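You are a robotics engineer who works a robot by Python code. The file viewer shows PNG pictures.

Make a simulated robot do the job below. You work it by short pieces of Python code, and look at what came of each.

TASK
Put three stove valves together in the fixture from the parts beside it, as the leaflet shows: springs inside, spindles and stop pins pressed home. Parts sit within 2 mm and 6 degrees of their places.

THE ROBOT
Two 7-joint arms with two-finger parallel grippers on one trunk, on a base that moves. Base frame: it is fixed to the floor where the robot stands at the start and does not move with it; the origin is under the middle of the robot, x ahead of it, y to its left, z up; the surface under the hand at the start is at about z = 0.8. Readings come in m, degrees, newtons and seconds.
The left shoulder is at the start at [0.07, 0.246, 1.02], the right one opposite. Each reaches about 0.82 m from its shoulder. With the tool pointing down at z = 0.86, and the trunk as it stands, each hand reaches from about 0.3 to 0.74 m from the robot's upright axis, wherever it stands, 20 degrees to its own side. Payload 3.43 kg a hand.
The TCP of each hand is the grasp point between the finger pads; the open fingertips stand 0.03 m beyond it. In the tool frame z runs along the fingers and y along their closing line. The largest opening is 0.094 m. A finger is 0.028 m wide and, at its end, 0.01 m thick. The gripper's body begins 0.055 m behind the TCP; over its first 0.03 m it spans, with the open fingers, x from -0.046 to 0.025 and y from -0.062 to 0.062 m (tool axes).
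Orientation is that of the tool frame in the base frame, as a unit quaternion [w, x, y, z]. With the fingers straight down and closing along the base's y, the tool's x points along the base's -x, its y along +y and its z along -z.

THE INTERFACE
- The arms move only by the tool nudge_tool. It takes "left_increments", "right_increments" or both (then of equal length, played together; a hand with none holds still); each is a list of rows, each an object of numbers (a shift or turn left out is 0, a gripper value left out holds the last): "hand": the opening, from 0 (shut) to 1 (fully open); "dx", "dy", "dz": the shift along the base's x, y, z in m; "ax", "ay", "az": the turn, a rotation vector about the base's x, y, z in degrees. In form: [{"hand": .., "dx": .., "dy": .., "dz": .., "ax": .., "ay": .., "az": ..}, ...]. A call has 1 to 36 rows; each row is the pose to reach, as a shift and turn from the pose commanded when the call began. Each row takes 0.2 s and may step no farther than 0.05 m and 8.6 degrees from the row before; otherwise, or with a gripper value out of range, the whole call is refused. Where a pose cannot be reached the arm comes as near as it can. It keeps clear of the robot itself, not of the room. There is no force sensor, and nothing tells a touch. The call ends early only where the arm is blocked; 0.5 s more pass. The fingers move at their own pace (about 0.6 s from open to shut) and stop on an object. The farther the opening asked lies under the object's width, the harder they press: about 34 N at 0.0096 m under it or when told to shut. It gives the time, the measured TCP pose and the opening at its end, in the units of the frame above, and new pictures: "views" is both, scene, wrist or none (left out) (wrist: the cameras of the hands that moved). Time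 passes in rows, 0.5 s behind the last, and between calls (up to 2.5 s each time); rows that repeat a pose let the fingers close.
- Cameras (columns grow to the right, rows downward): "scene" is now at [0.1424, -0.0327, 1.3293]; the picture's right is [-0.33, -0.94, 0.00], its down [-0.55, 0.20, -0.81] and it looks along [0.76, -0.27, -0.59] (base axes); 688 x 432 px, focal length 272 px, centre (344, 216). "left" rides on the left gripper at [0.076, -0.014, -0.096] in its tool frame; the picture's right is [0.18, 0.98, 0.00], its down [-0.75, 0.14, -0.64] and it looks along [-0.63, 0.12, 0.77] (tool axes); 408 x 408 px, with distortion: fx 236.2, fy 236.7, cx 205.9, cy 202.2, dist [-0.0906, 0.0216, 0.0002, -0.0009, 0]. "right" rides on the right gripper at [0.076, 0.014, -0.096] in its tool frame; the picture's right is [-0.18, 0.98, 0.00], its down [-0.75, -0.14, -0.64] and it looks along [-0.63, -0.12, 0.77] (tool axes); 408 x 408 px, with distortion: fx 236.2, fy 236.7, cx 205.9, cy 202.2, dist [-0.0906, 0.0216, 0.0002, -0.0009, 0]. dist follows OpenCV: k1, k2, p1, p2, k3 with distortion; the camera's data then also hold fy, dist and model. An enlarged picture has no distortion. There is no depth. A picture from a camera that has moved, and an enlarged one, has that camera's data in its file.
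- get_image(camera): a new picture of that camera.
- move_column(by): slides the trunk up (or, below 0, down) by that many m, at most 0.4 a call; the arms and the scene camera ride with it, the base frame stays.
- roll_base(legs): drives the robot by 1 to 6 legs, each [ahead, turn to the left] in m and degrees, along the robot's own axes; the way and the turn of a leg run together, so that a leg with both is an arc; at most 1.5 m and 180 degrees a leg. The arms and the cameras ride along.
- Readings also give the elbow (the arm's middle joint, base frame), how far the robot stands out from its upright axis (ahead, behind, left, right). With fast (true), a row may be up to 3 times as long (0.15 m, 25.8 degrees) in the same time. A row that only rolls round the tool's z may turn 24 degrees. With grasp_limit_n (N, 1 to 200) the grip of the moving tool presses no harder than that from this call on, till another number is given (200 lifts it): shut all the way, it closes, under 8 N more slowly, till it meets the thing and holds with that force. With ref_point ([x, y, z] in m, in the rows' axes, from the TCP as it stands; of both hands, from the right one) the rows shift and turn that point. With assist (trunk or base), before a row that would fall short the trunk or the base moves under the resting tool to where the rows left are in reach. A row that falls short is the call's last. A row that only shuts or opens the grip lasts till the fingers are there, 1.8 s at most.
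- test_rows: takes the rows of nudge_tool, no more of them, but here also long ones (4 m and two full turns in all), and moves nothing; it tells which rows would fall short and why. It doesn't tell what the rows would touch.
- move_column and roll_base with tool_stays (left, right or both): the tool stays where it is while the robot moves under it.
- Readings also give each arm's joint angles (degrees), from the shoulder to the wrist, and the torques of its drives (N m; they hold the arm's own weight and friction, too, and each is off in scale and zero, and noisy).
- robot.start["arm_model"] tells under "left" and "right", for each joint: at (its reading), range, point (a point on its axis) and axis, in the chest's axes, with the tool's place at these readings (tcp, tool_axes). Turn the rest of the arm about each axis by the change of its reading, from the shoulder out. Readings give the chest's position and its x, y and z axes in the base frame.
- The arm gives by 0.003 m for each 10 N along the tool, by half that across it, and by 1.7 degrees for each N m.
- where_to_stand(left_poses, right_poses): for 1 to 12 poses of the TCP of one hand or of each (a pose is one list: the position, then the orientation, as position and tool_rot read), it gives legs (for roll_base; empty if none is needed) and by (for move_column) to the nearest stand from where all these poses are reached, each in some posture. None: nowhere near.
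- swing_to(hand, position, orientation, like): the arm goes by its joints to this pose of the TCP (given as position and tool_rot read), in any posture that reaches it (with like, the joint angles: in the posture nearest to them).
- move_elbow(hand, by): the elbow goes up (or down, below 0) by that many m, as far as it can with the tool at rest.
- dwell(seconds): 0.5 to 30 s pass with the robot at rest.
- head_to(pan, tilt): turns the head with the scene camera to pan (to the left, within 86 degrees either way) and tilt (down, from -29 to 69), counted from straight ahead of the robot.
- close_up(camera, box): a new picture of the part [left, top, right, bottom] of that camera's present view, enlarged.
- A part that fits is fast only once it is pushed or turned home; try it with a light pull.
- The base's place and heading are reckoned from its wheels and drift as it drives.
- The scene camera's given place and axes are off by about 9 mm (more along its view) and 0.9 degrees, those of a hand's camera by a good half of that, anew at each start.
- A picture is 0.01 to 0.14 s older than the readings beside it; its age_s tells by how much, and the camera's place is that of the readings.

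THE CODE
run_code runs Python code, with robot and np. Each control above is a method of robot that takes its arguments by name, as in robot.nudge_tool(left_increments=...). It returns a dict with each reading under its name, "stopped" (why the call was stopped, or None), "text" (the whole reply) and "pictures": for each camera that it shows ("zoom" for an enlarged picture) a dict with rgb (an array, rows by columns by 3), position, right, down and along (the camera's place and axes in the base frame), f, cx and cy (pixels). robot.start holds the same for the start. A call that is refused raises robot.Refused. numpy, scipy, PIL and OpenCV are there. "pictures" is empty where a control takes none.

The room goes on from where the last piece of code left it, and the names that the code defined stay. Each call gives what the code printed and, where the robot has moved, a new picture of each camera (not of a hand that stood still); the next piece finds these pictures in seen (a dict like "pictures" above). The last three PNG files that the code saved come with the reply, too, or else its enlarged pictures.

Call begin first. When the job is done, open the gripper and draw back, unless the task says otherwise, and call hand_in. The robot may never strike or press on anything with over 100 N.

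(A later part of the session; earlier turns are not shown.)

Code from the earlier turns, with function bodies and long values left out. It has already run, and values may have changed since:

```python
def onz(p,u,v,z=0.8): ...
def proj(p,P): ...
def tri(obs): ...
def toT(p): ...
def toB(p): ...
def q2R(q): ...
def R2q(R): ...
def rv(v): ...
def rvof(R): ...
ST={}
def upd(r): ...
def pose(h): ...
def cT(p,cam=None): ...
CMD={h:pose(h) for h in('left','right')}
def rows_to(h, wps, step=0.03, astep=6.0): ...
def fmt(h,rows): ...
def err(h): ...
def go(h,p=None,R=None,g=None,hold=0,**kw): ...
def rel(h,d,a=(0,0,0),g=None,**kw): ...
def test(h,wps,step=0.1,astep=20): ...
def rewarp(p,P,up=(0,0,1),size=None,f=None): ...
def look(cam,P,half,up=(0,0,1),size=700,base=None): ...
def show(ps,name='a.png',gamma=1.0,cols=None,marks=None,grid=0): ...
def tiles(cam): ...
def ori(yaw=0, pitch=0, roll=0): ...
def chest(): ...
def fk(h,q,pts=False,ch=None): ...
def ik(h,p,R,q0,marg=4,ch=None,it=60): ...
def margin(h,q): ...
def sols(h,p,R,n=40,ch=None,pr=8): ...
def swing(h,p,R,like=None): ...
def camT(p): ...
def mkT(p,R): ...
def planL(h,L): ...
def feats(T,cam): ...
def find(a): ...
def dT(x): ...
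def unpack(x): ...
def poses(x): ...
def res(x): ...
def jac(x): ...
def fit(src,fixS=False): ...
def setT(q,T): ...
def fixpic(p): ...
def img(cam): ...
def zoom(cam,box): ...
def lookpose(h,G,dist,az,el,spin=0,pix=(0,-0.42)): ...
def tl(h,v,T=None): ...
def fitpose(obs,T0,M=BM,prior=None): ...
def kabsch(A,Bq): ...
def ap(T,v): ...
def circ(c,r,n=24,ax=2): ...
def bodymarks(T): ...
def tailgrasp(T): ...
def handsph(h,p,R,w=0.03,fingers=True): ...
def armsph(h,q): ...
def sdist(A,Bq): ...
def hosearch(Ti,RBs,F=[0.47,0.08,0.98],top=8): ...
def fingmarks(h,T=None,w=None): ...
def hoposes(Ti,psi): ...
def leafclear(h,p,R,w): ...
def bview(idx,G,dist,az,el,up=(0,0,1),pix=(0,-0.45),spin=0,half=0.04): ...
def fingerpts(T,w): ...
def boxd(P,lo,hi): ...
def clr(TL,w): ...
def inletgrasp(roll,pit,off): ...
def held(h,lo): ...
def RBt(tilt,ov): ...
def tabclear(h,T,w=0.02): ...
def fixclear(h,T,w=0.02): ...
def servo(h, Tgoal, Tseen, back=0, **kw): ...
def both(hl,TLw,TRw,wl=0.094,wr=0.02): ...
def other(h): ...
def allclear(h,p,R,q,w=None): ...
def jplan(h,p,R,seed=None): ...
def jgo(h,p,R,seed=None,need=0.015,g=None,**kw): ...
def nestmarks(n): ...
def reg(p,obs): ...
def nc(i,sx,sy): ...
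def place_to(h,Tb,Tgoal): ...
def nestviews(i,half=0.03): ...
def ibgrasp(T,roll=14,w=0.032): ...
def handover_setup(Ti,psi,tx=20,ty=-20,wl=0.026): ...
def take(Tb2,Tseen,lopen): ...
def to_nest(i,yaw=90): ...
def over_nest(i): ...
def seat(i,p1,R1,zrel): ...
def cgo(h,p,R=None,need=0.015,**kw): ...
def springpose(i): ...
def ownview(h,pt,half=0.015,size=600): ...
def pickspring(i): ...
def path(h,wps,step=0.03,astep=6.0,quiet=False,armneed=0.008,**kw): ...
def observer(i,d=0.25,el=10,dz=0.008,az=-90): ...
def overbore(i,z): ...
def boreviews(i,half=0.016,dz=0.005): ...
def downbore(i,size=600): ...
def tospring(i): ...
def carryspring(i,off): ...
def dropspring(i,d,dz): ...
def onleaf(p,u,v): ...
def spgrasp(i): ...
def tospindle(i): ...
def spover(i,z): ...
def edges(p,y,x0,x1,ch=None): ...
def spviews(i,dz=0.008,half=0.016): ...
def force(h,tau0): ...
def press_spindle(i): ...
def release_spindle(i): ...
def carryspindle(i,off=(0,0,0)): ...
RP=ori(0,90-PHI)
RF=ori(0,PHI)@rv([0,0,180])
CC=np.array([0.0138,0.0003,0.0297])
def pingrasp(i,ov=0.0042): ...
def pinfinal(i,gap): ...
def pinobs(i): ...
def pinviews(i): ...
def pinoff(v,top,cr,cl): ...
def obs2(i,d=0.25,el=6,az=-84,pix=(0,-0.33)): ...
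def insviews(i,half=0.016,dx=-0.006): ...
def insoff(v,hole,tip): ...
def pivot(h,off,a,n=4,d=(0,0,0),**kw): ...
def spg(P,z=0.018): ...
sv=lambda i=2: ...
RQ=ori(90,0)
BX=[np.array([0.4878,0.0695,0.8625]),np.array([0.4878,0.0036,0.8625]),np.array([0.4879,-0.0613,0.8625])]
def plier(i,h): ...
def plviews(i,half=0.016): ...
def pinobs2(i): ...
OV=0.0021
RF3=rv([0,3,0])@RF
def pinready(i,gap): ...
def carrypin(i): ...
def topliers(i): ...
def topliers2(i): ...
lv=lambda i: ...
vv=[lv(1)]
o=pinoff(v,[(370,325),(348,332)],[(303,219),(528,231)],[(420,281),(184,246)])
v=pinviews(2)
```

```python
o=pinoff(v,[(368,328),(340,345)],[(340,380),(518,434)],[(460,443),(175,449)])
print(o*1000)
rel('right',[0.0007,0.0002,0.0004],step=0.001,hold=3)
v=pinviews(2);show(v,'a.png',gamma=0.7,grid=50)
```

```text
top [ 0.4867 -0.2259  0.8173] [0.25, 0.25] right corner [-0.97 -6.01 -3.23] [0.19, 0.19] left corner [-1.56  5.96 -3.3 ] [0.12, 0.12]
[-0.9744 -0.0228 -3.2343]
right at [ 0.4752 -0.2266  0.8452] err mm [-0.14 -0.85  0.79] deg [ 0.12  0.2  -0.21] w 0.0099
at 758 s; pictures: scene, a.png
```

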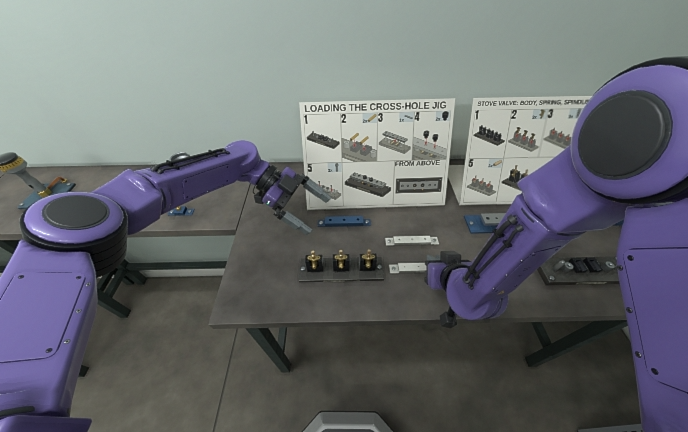

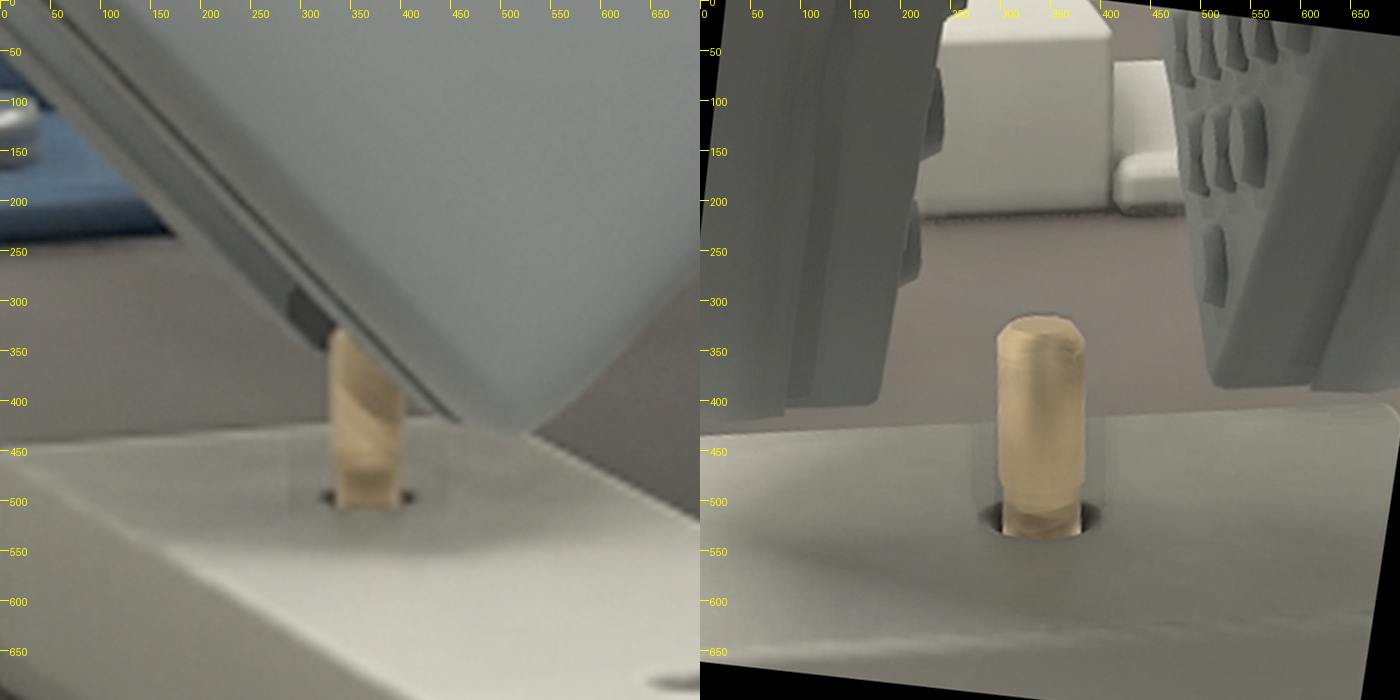

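```python
rel('right',[0.0007,0.0001,-0.0004],step=0.001,hold=3)
v=pinviews(2);show(v,'a.png',gamma=0.7,grid=50)
```

```text
right at [ 0.4761 -0.2259  0.8449] err mm [ 0.06 -0.31  0.89] deg [ 0.08  0.3  -0.22] w 0.0099
at 759 s; pictures: scene, a.png
```

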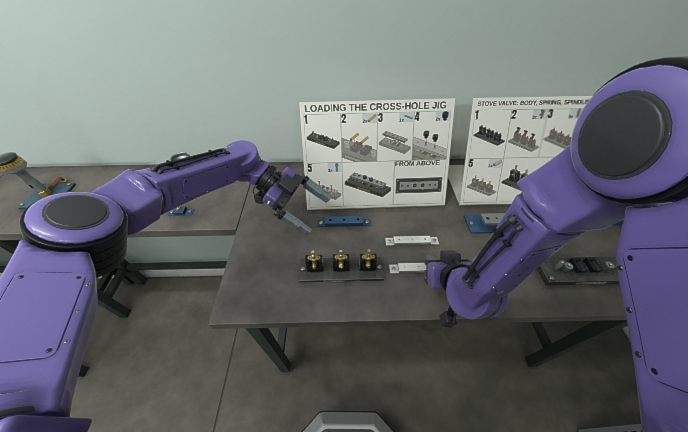

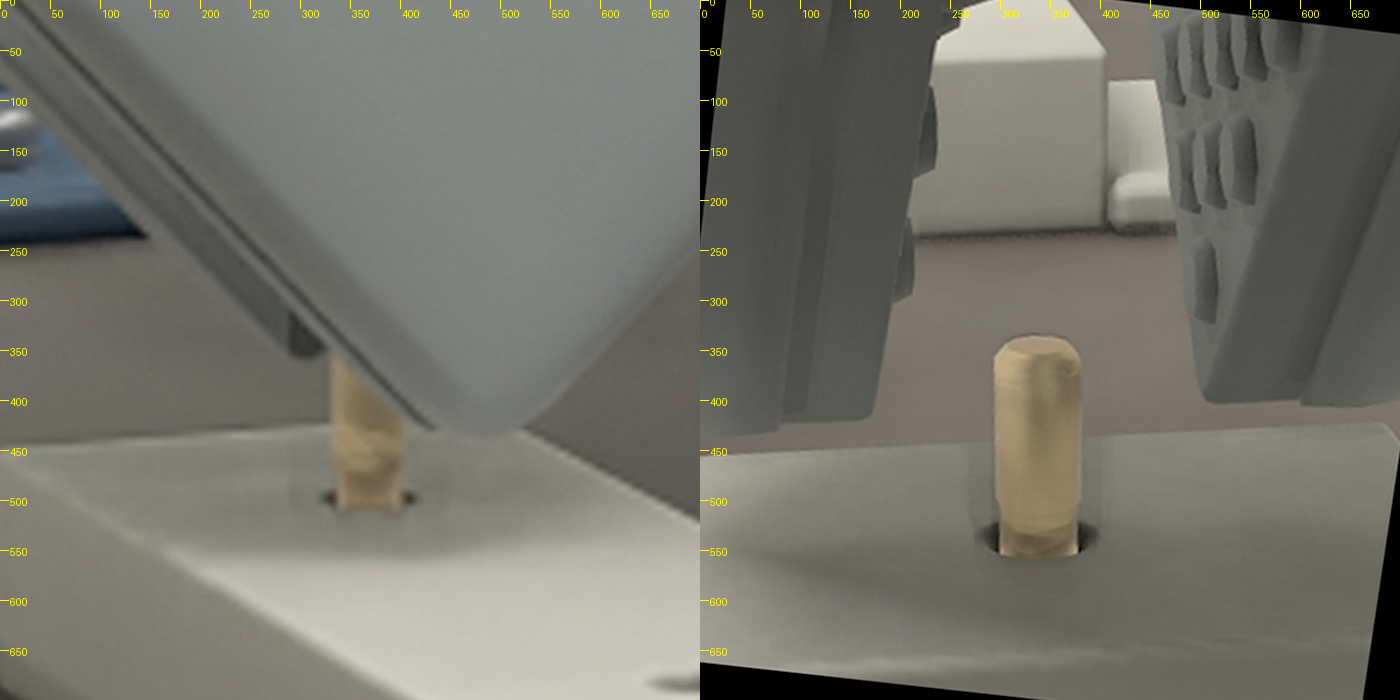

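```python
rel('right',[-0.0001,0,-0.0007],step=0.001,hold=3)
v0=pinviews(2)
go('right',g=0.004,hold=6,grasp_limit_n=10)
v=pinviews(2);show(v0+v,'a.png',gamma=0.7,grid=50,cols=2)
```

```text
right at [ 0.4757 -0.226   0.8446] err mm [-0.2  -0.35  1.29] deg [ 0.08  0.3  -0.22] w 0.0099
right at [ 0.4766 -0.2265  0.844 ] err mm [ 0.68 -0.92  0.69] deg [ 0.12  0.2  -0.21] w 0.0023
at 762 s; pictures: scene, right, a.png
```

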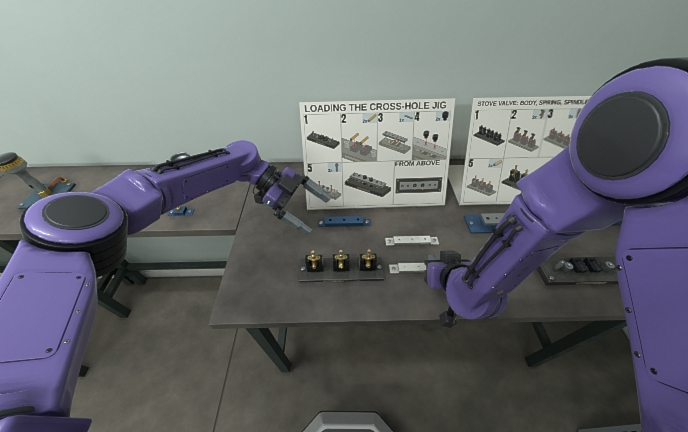

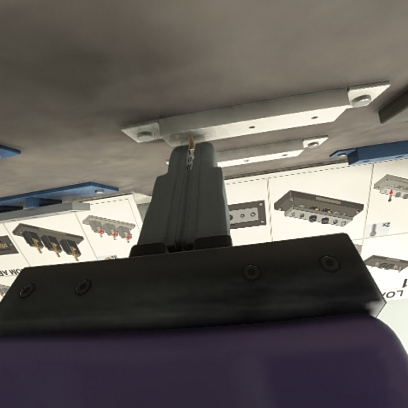

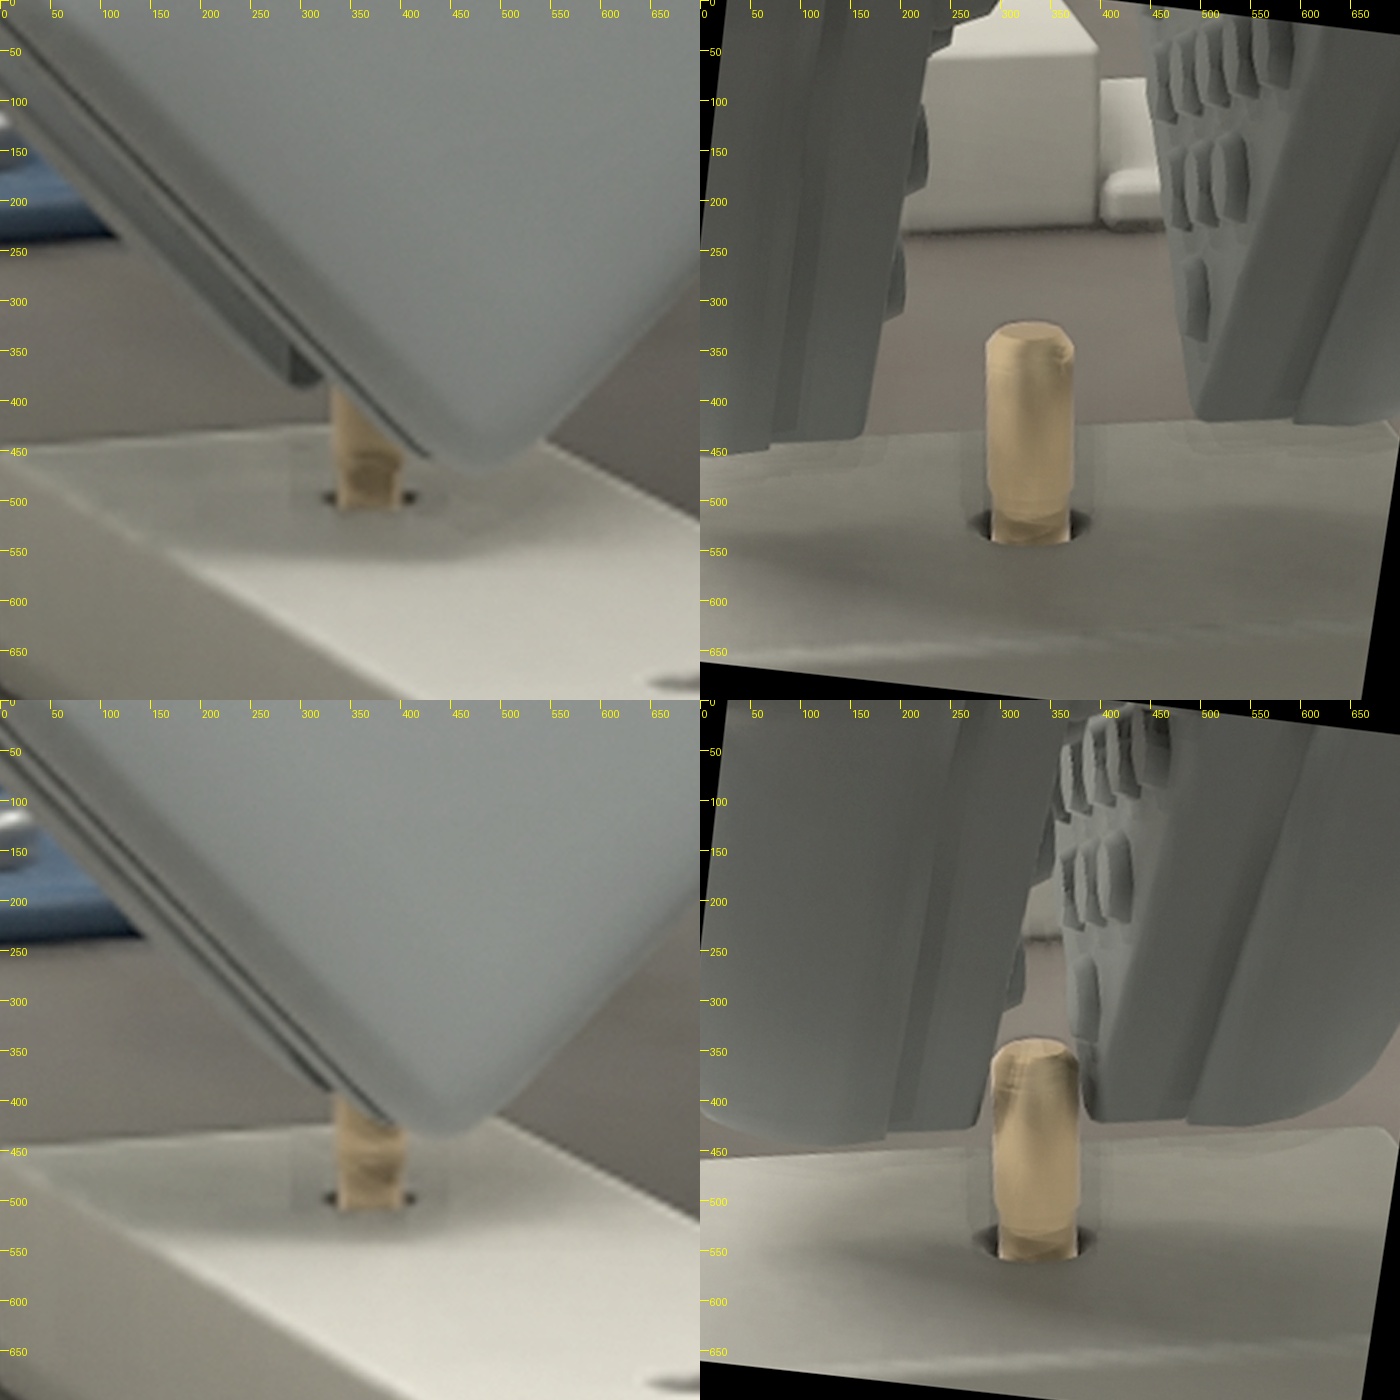

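```python
rel('right',[0,0,0.0032],step=0.001,hold=2)
v0=pinviews(2)
upd(robot.dwell(seconds=2))
v=pinviews(2);show(v0+v,'a.png',gamma=0.7,grid=50,cols=2);print(ST['right_joint angles'])
```

```text
right at [ 0.4758 -0.2258  0.8459] err mm [-0.11 -0.15 -0.61] deg [ 0.12  0.2  -0.21] w 0.0023
[131.6, -4.1, 4.5, 129.6, -8.8, 52.4, -14.7]
at 765 s; pictures: scene, a.png
```

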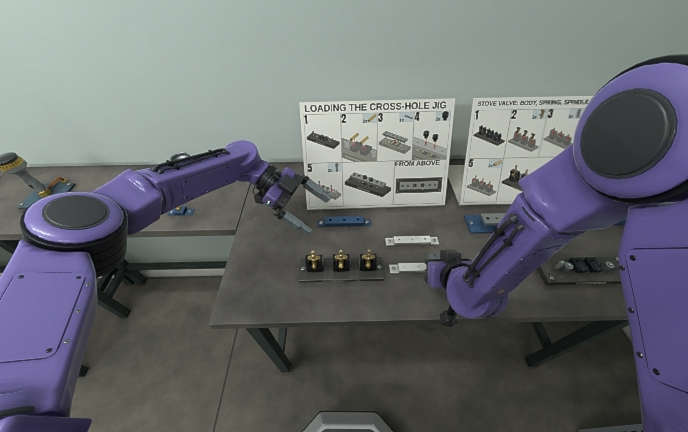

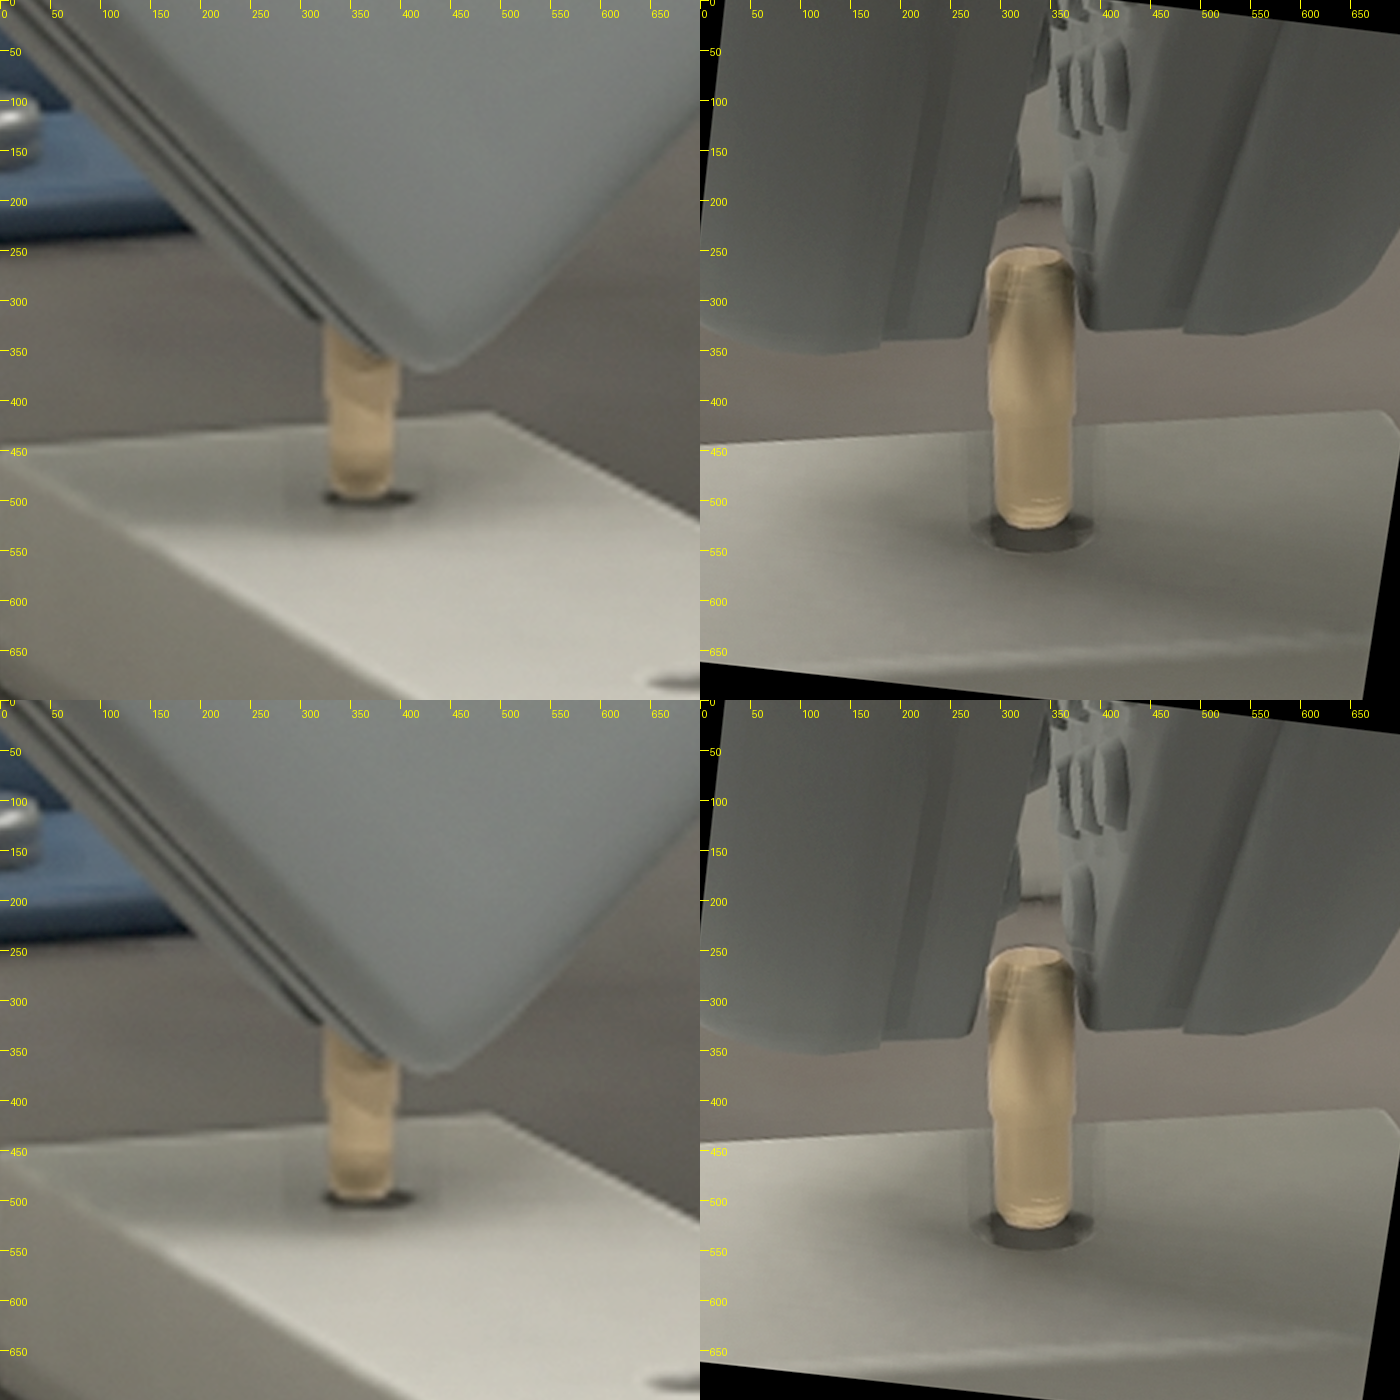

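```python
rel('right',[0,0,0.012],step=0.004)
go('right',np.array([0.475,-0.19,0.90]),RP,step=0.012,hold=1)
go('right',np.array([0.475,-0.13,0.925]),RP,step=0.012,hold=1)
print(ST['right_joint angles'],ST['right_width'],ST["right joints allow a turn about the tool's z of"])
q0=np.array(ST['right_joint angles'])
for dq in (170,-170):
    sd=q0+[0,0,0,0,0,0,dq];q,ok=ik('right',np.array([0.47,-0.11,0.925]),RF,np.clip(sd,-165,165),marg=6);print(ok,q.round(0))
```

```text
right at [ 0.4754 -0.2247  0.8587] err mm [-0.52  0.95  0.19] deg [ 0.12  0.2  -0.21] w 0.0023
right at [ 0.4749 -0.1892  0.8995] err mm [-0.11  0.76 -0.5 ] deg [ 0.04  0.12 -0.29] w 0.0023
right at [ 0.474  -0.1295  0.9255] err mm [-1.05  0.5   0.5 ] deg [ 0.04  0.12 -0.29] w 0.0023
[149.0, -10.2, 22.2, 132.0, 23.6, 39.9, -25.6] 0.0023 [350.0, -10.0]
True [150. -10.  26. 130.  36.  35. 146.]
False [ 155.  -17.   18.  131.   -2.   22. -166.]
at 769 s; pictures: scene, right
```

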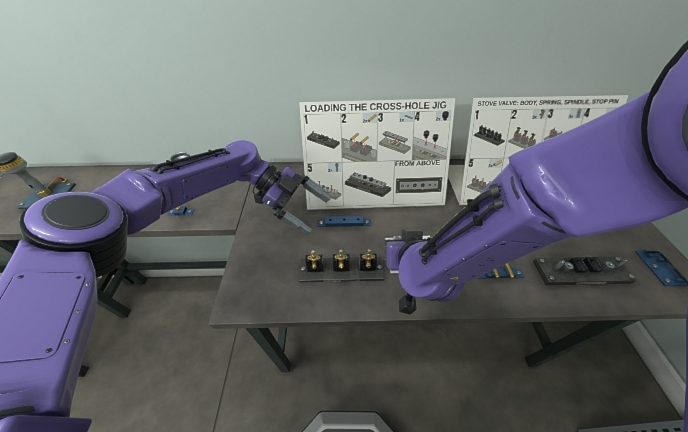

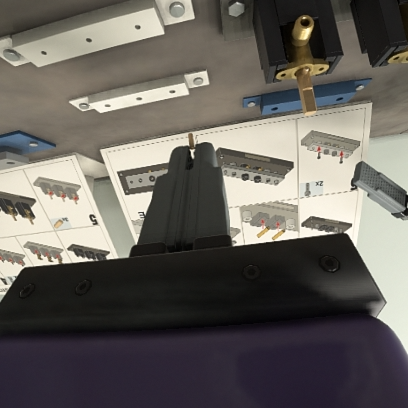

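```python
P1=np.array([0.47,-0.125,0.925])
w,c=jplan('right',P1,RF,seed=[150,-10,26,130,36,35,146])
for x in w: print((x[0]+x[1]@CC).round(3),end=' ')
TOFF=rv([0,3,0])@np.array([0.0349,-0.0003,-0.0122])
p=pinready(0,0.016)
w2=[(np.array([p[0]+0.008,-0.09,0.915]),RF3,None),(p+[0.003,-0.015,0.025],RF3,None),(p,RF3,None),(p+[0.02,0,0],RF3,None)]
r=test('right',w+w2)
```

```text
plan [149.  -8.  24. 131.  32.  35. 147.] clear arm,table,fix,leaf,rack [0.166 0.092 0.03  0.221 0.155]
[ 0.486 -0.127  0.894] [ 0.486 -0.123  0.895] [ 0.487 -0.12   0.897] [ 0.489 -0.117  0.899] [ 0.491 -0.116  0.901] [ 0.493 -0.115  0.904] [ 0.495 -0.115  0.906] [ 0.497 -0.116  0.908] [ 0.499 -0.117  0.91 ] [ 0.5   -0.12   0.912] [ 0.5   -0.122  0.912] [ 0.5   -0.125  0.913] every row is in reach
at 769 s; pictures: scene
```

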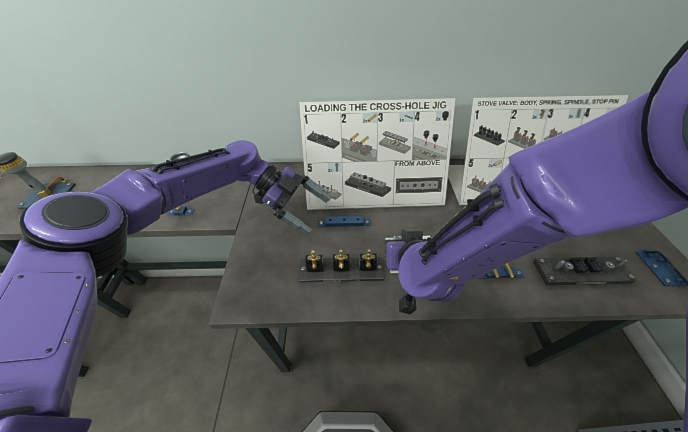

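```python
jgo('right',P1,RF,seed=[150,-10,26,130,36,35,146])
held('right',0.0015)
po,Ro=obs2(0)
rel('left',[0,0,0.05])
jgo('left',po+[0,0.01,0.05],Ro,seed=[120,60,60,105,-10,-60,-55])
cgo('left',po,Ro)
path('right',w2[:2]+[(p,RF3,None,2)],step=0.012)
print(ST['right_joint angles'],ST['right_width'])
v=insviews(0,0.016,-0.009);show(v,'a.png',gamma=0.7,grid=50)
```

```text
plan [149.  -8.  24. 131.  32.  35. 147.] clear arm,table,fix,leaf,rack [0.166 0.092 0.03  0.221 0.155]
right at [ 0.4701 -0.1249  0.9242] err mm [ 0.06  0.07 -0.8 ] deg [-0.02 -0.29 -0.14] w 0.0023
left at [0.5947 0.0788 0.9666] err mm [ 0.68  0.14 -1.27] deg [0.07 0.13 0.07] w 0.0941
plan [108.  78.  57. 110. -10. -57. -82.] clear arm,table,fix,leaf,rack [0.195 0.103 0.055 0.123 0.105]
left at [0.4715 0.2005 0.9694] err mm [ 0.64 -0.37 -1.08] deg [0.21 0.   0.02] w 0.0941
clear [0.22  0.055 0.078 1.    0.167]
left at [0.4722 0.1911 0.92  ] err mm [ 1.3   0.21 -0.48] deg [-0.   -0.02 -0.23] w 0.0941
right at [0.4352 0.0694 0.8788] err mm [ 1.36 -0.39  0.09] deg [-0.05  0.1   0.04] w 0.0023
[99.3, -0.4, 64.7, 106.7, 24.8, 92.4, 89.3] 0.0023
at 786 s; pictures: scene, right, left, a.png
```

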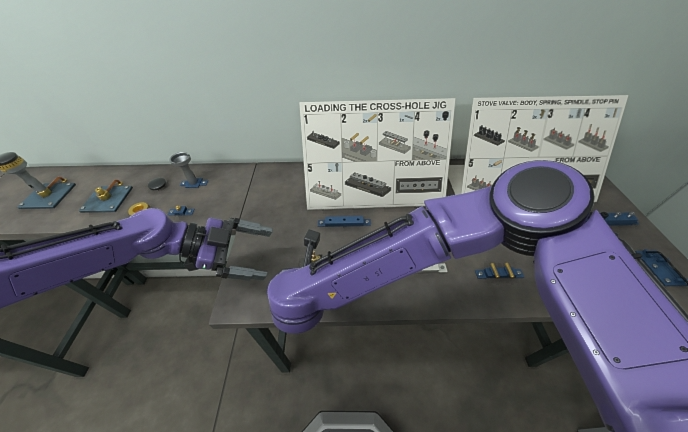

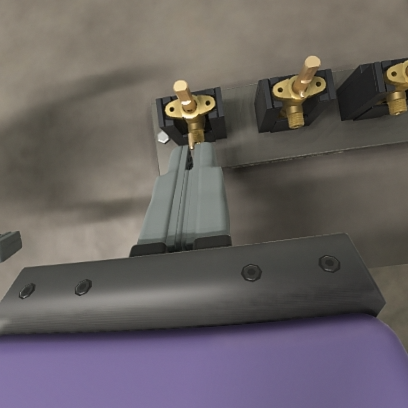

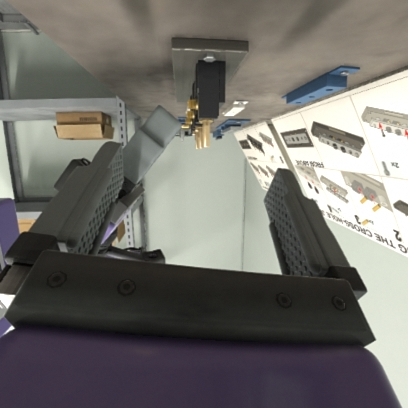

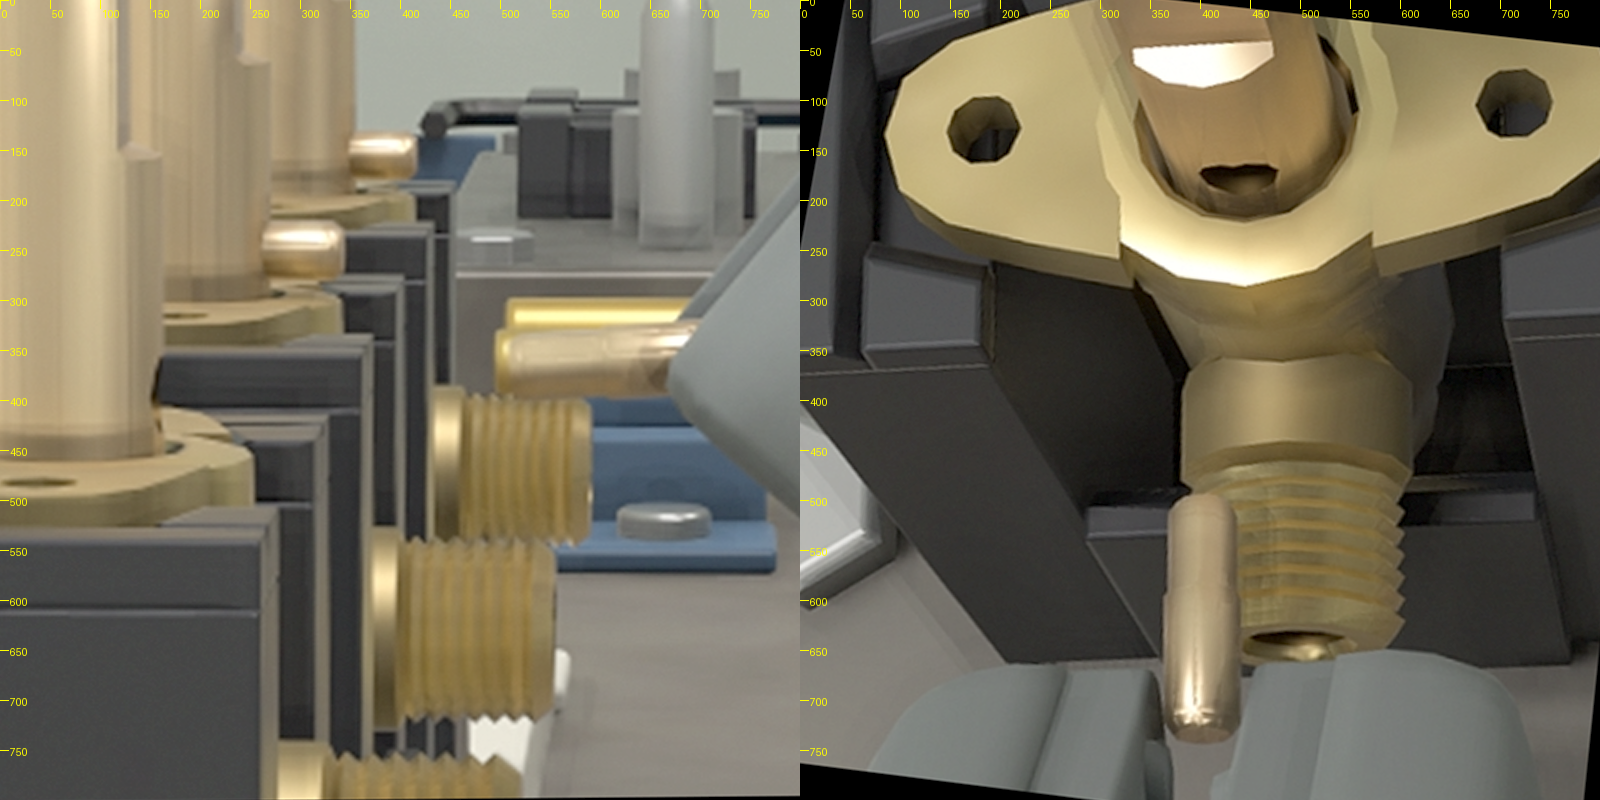

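```python
d=insoff(v,[(158,394),(440,178)],[(508,365),(403,502)])
rel('right',d-[0.0035,0,0],step=0.003,hold=2)
v=insviews(0,0.008,-0.003);show(v,'a.png',gamma=0.7,grid=50)
```

```text
hole [0.4847 0.0678 0.8644] [0.17, 0.17] tip [0.4705 0.0692 0.8658] [0.19, 0.19] hole-tip mm [14.19 -1.31 -1.4 ]
right at [0.443  0.069  0.8779] err mm [-1.49  0.5   0.59] deg [-0.05  0.1   0.04] w 0.0023
at 787 s; pictures: scene, right, a.png
```

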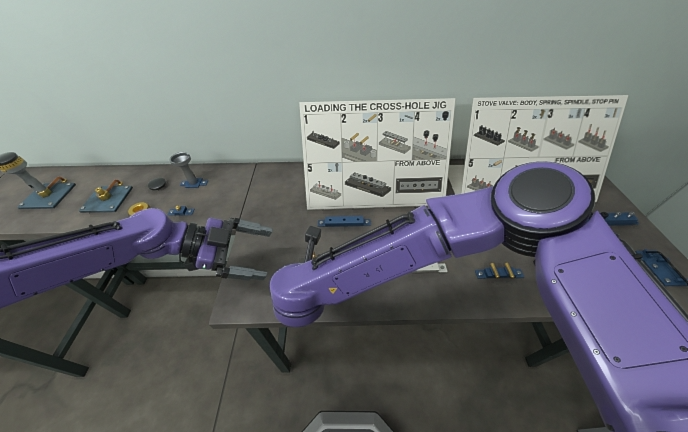

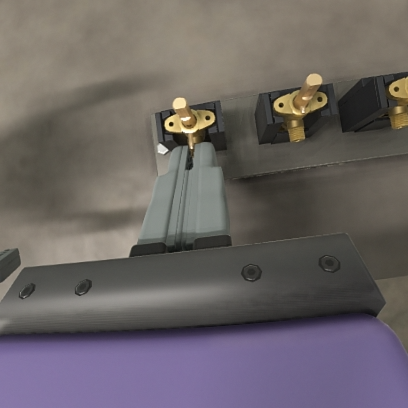

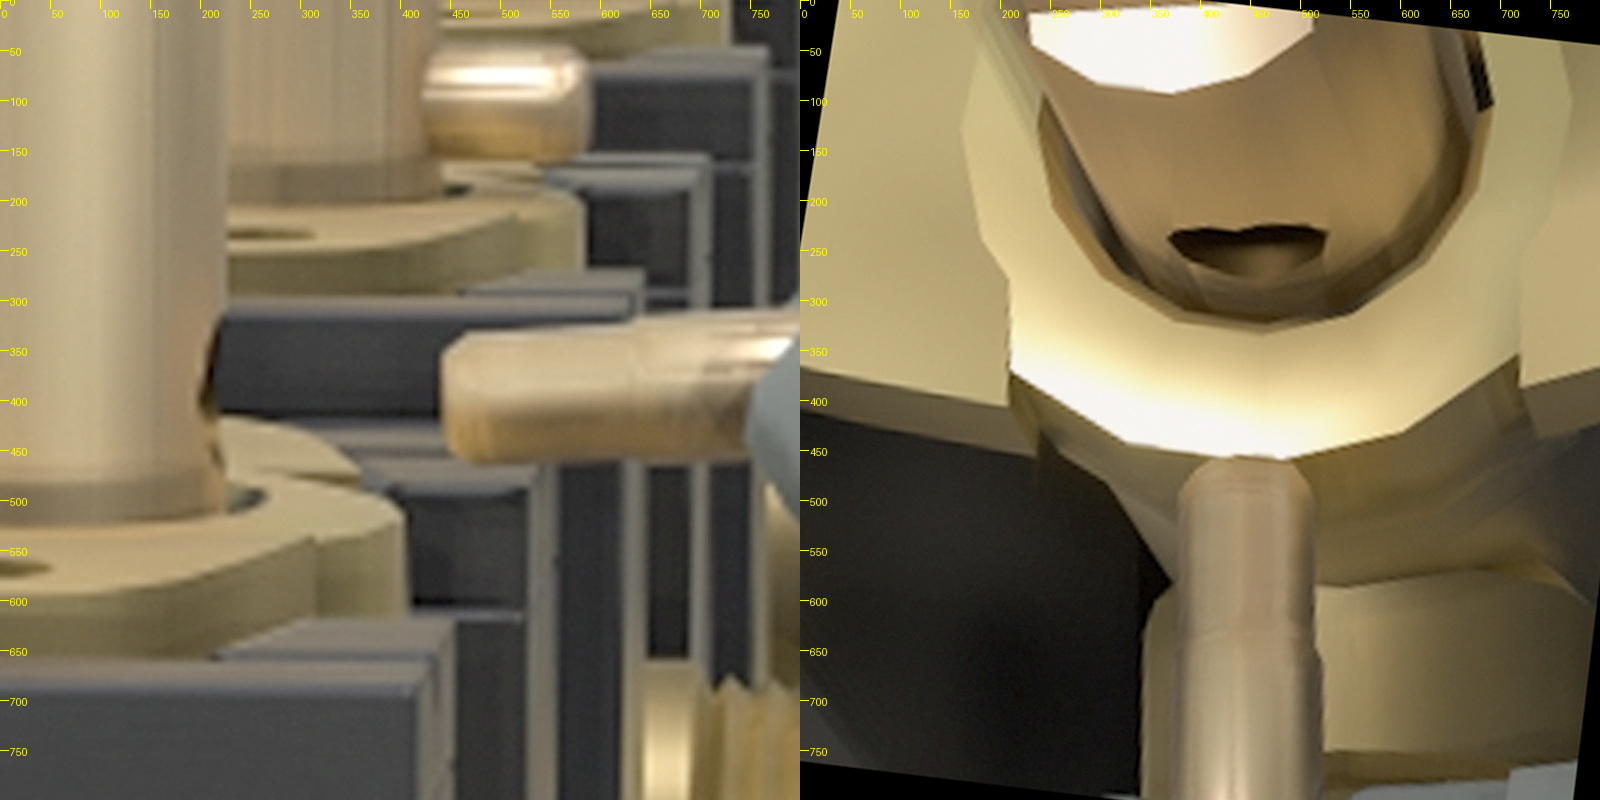

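```python
tau0=np.array(ST['right_joint torques'])
rel('right',[0.0036,0,0.0001],step=0.001,hold=2)
v=insviews(0,0.008,-0.003);show(v,'a.png',gamma=0.7,grid=50)
```

```text
right at [0.4474 0.0665 0.8781] err mm [-0.75 -1.97  0.69] deg [-0.05  0.1   0.04] w 0.0023
at 789 s; pictures: scene, right, a.png
```

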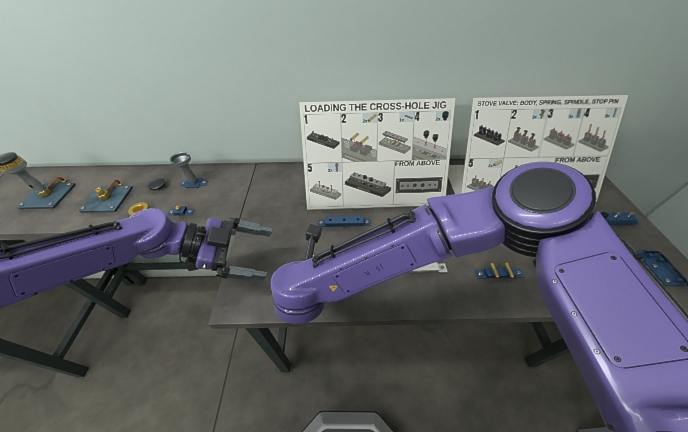

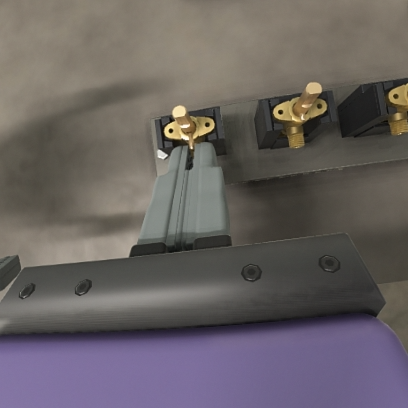

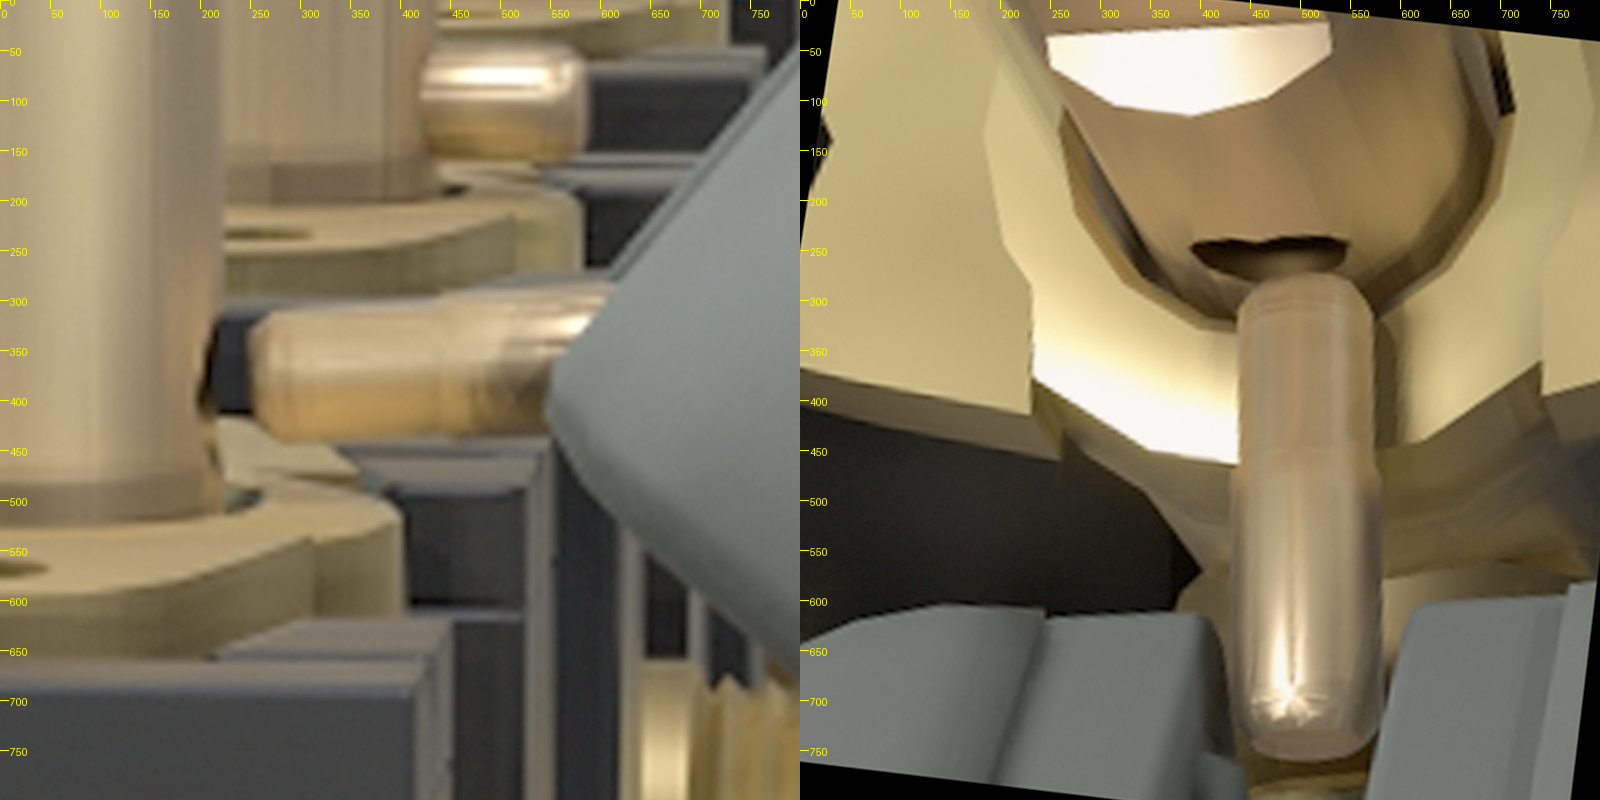

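```python
rel('right',[0.0001,0.00045,-0.00025],step=0.001,hold=2)
v=insviews(0,0.008,-0.003);show(v,'a.png',gamma=0.7,grid=50)
```

```text
right at [0.4474 0.0671 0.8776] err mm [-0.8  -1.86  0.44] deg [-0.05  0.1   0.04] w 0.0023
at 790 s; pictures: scene, a.png
```

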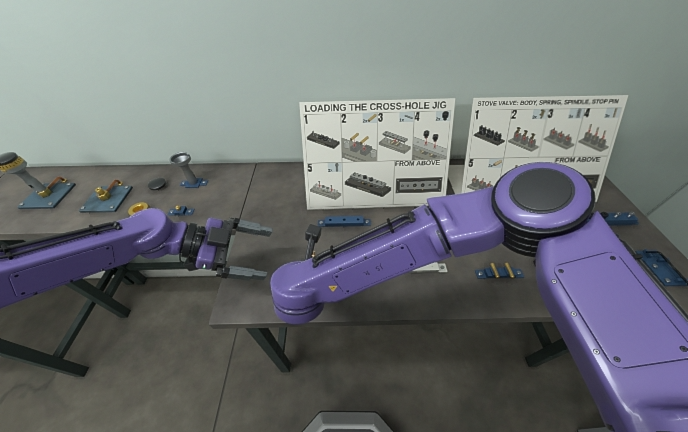

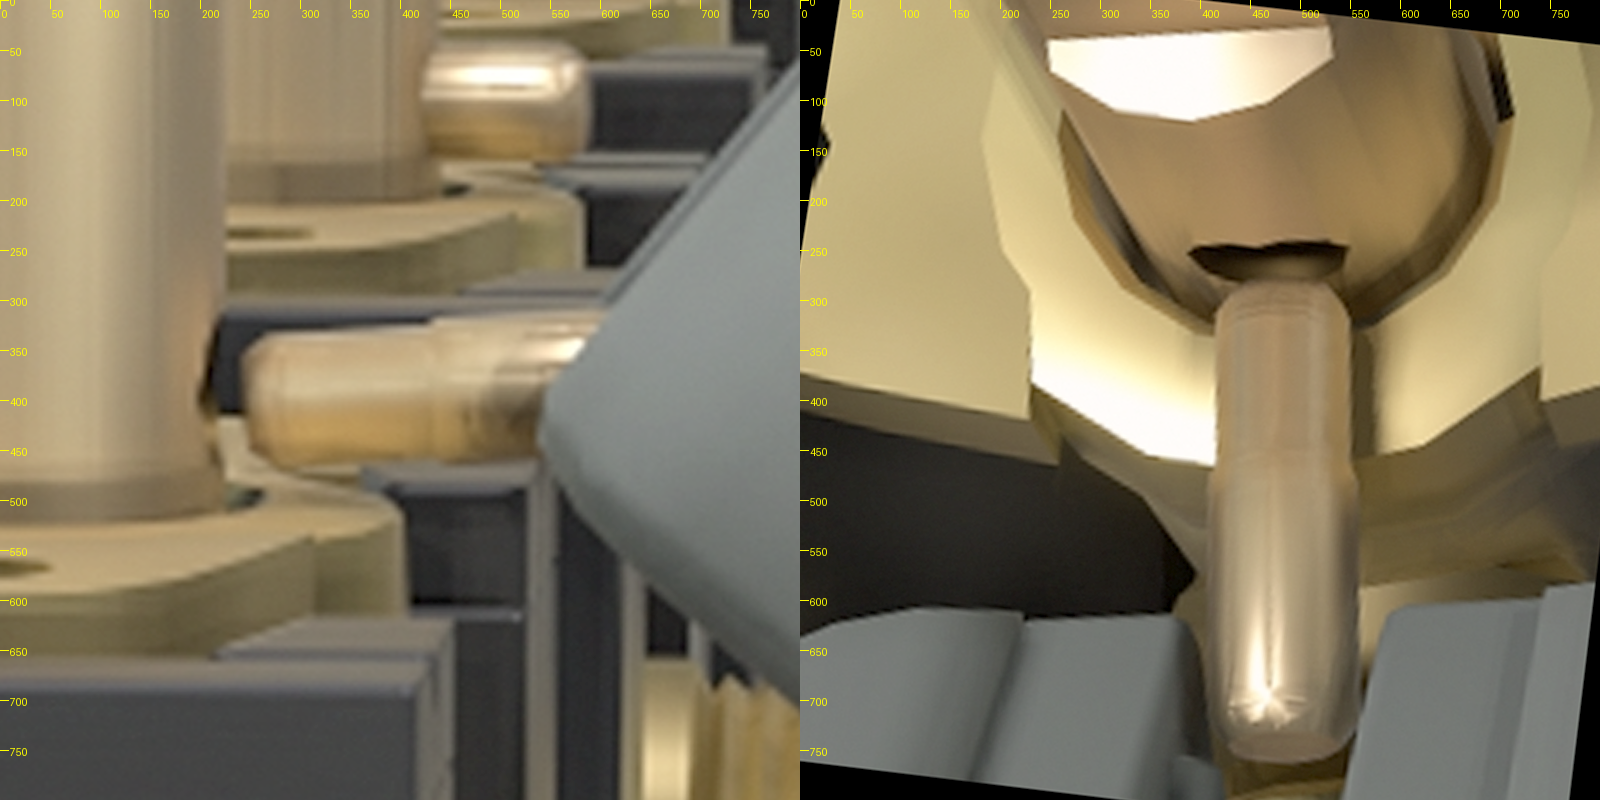

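```python
p0,R0=CMD['right']
path('right',[(p0+[0.0002,0.00015,0.00005],R0,None,1),(p0+[0.0016,0.00015,0.00005],R0,None,2)],step=0.0005)
print(force('right',tau0).round(1))
v=insviews(0,0.008,-0.003);show(v,'a.png',gamma=0.7,grid=50)
```

```text
right at [0.4491 0.0686 0.8773] err mm [-0.72 -0.44  0.09] deg [-0.05  0.1   0.04] w 0.0023
[ 0.9  0.4 -1.9]
at 791 s; pictures: scene, a.png
```

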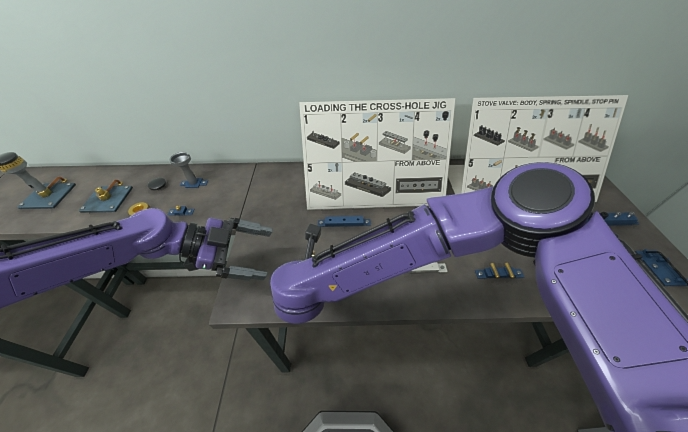

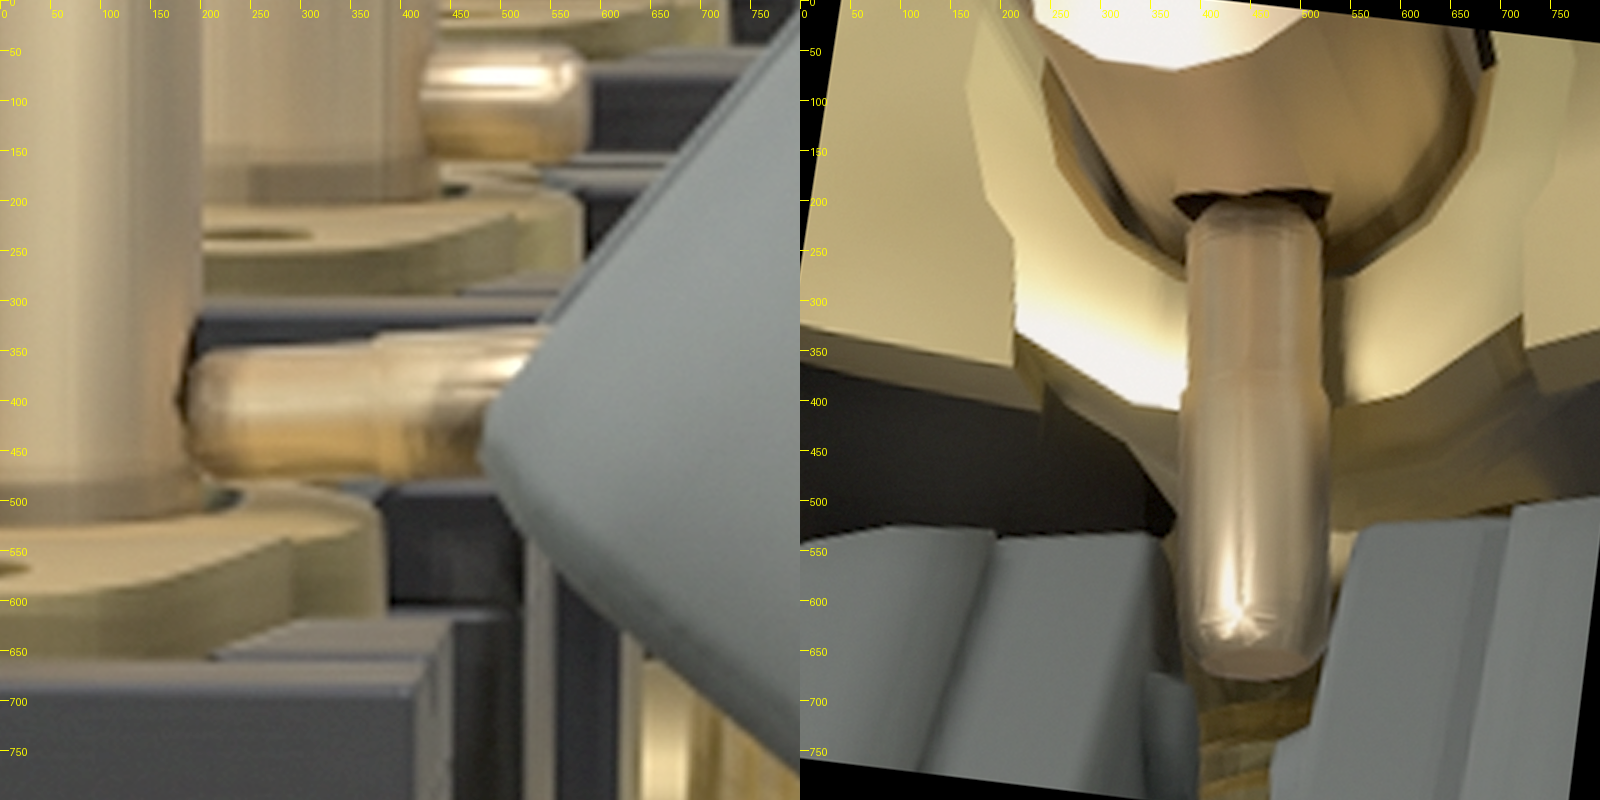

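```python
rel('right',[0.0,0.0,0.0004],step=0.001,hold=2)
print(force('right',tau0).round(1))
v=insviews(0,0.008,-0.003);show(v,'a.png',gamma=0.7,grid=50)
```

```text
right at [0.449  0.0689 0.8782] err mm [-0.84 -0.15  0.59] deg [-0.05  0.1   0.04] w 0.0023
[-0.2 -1.1 -0.3]
at 792 s; pictures: scene, a.png
```

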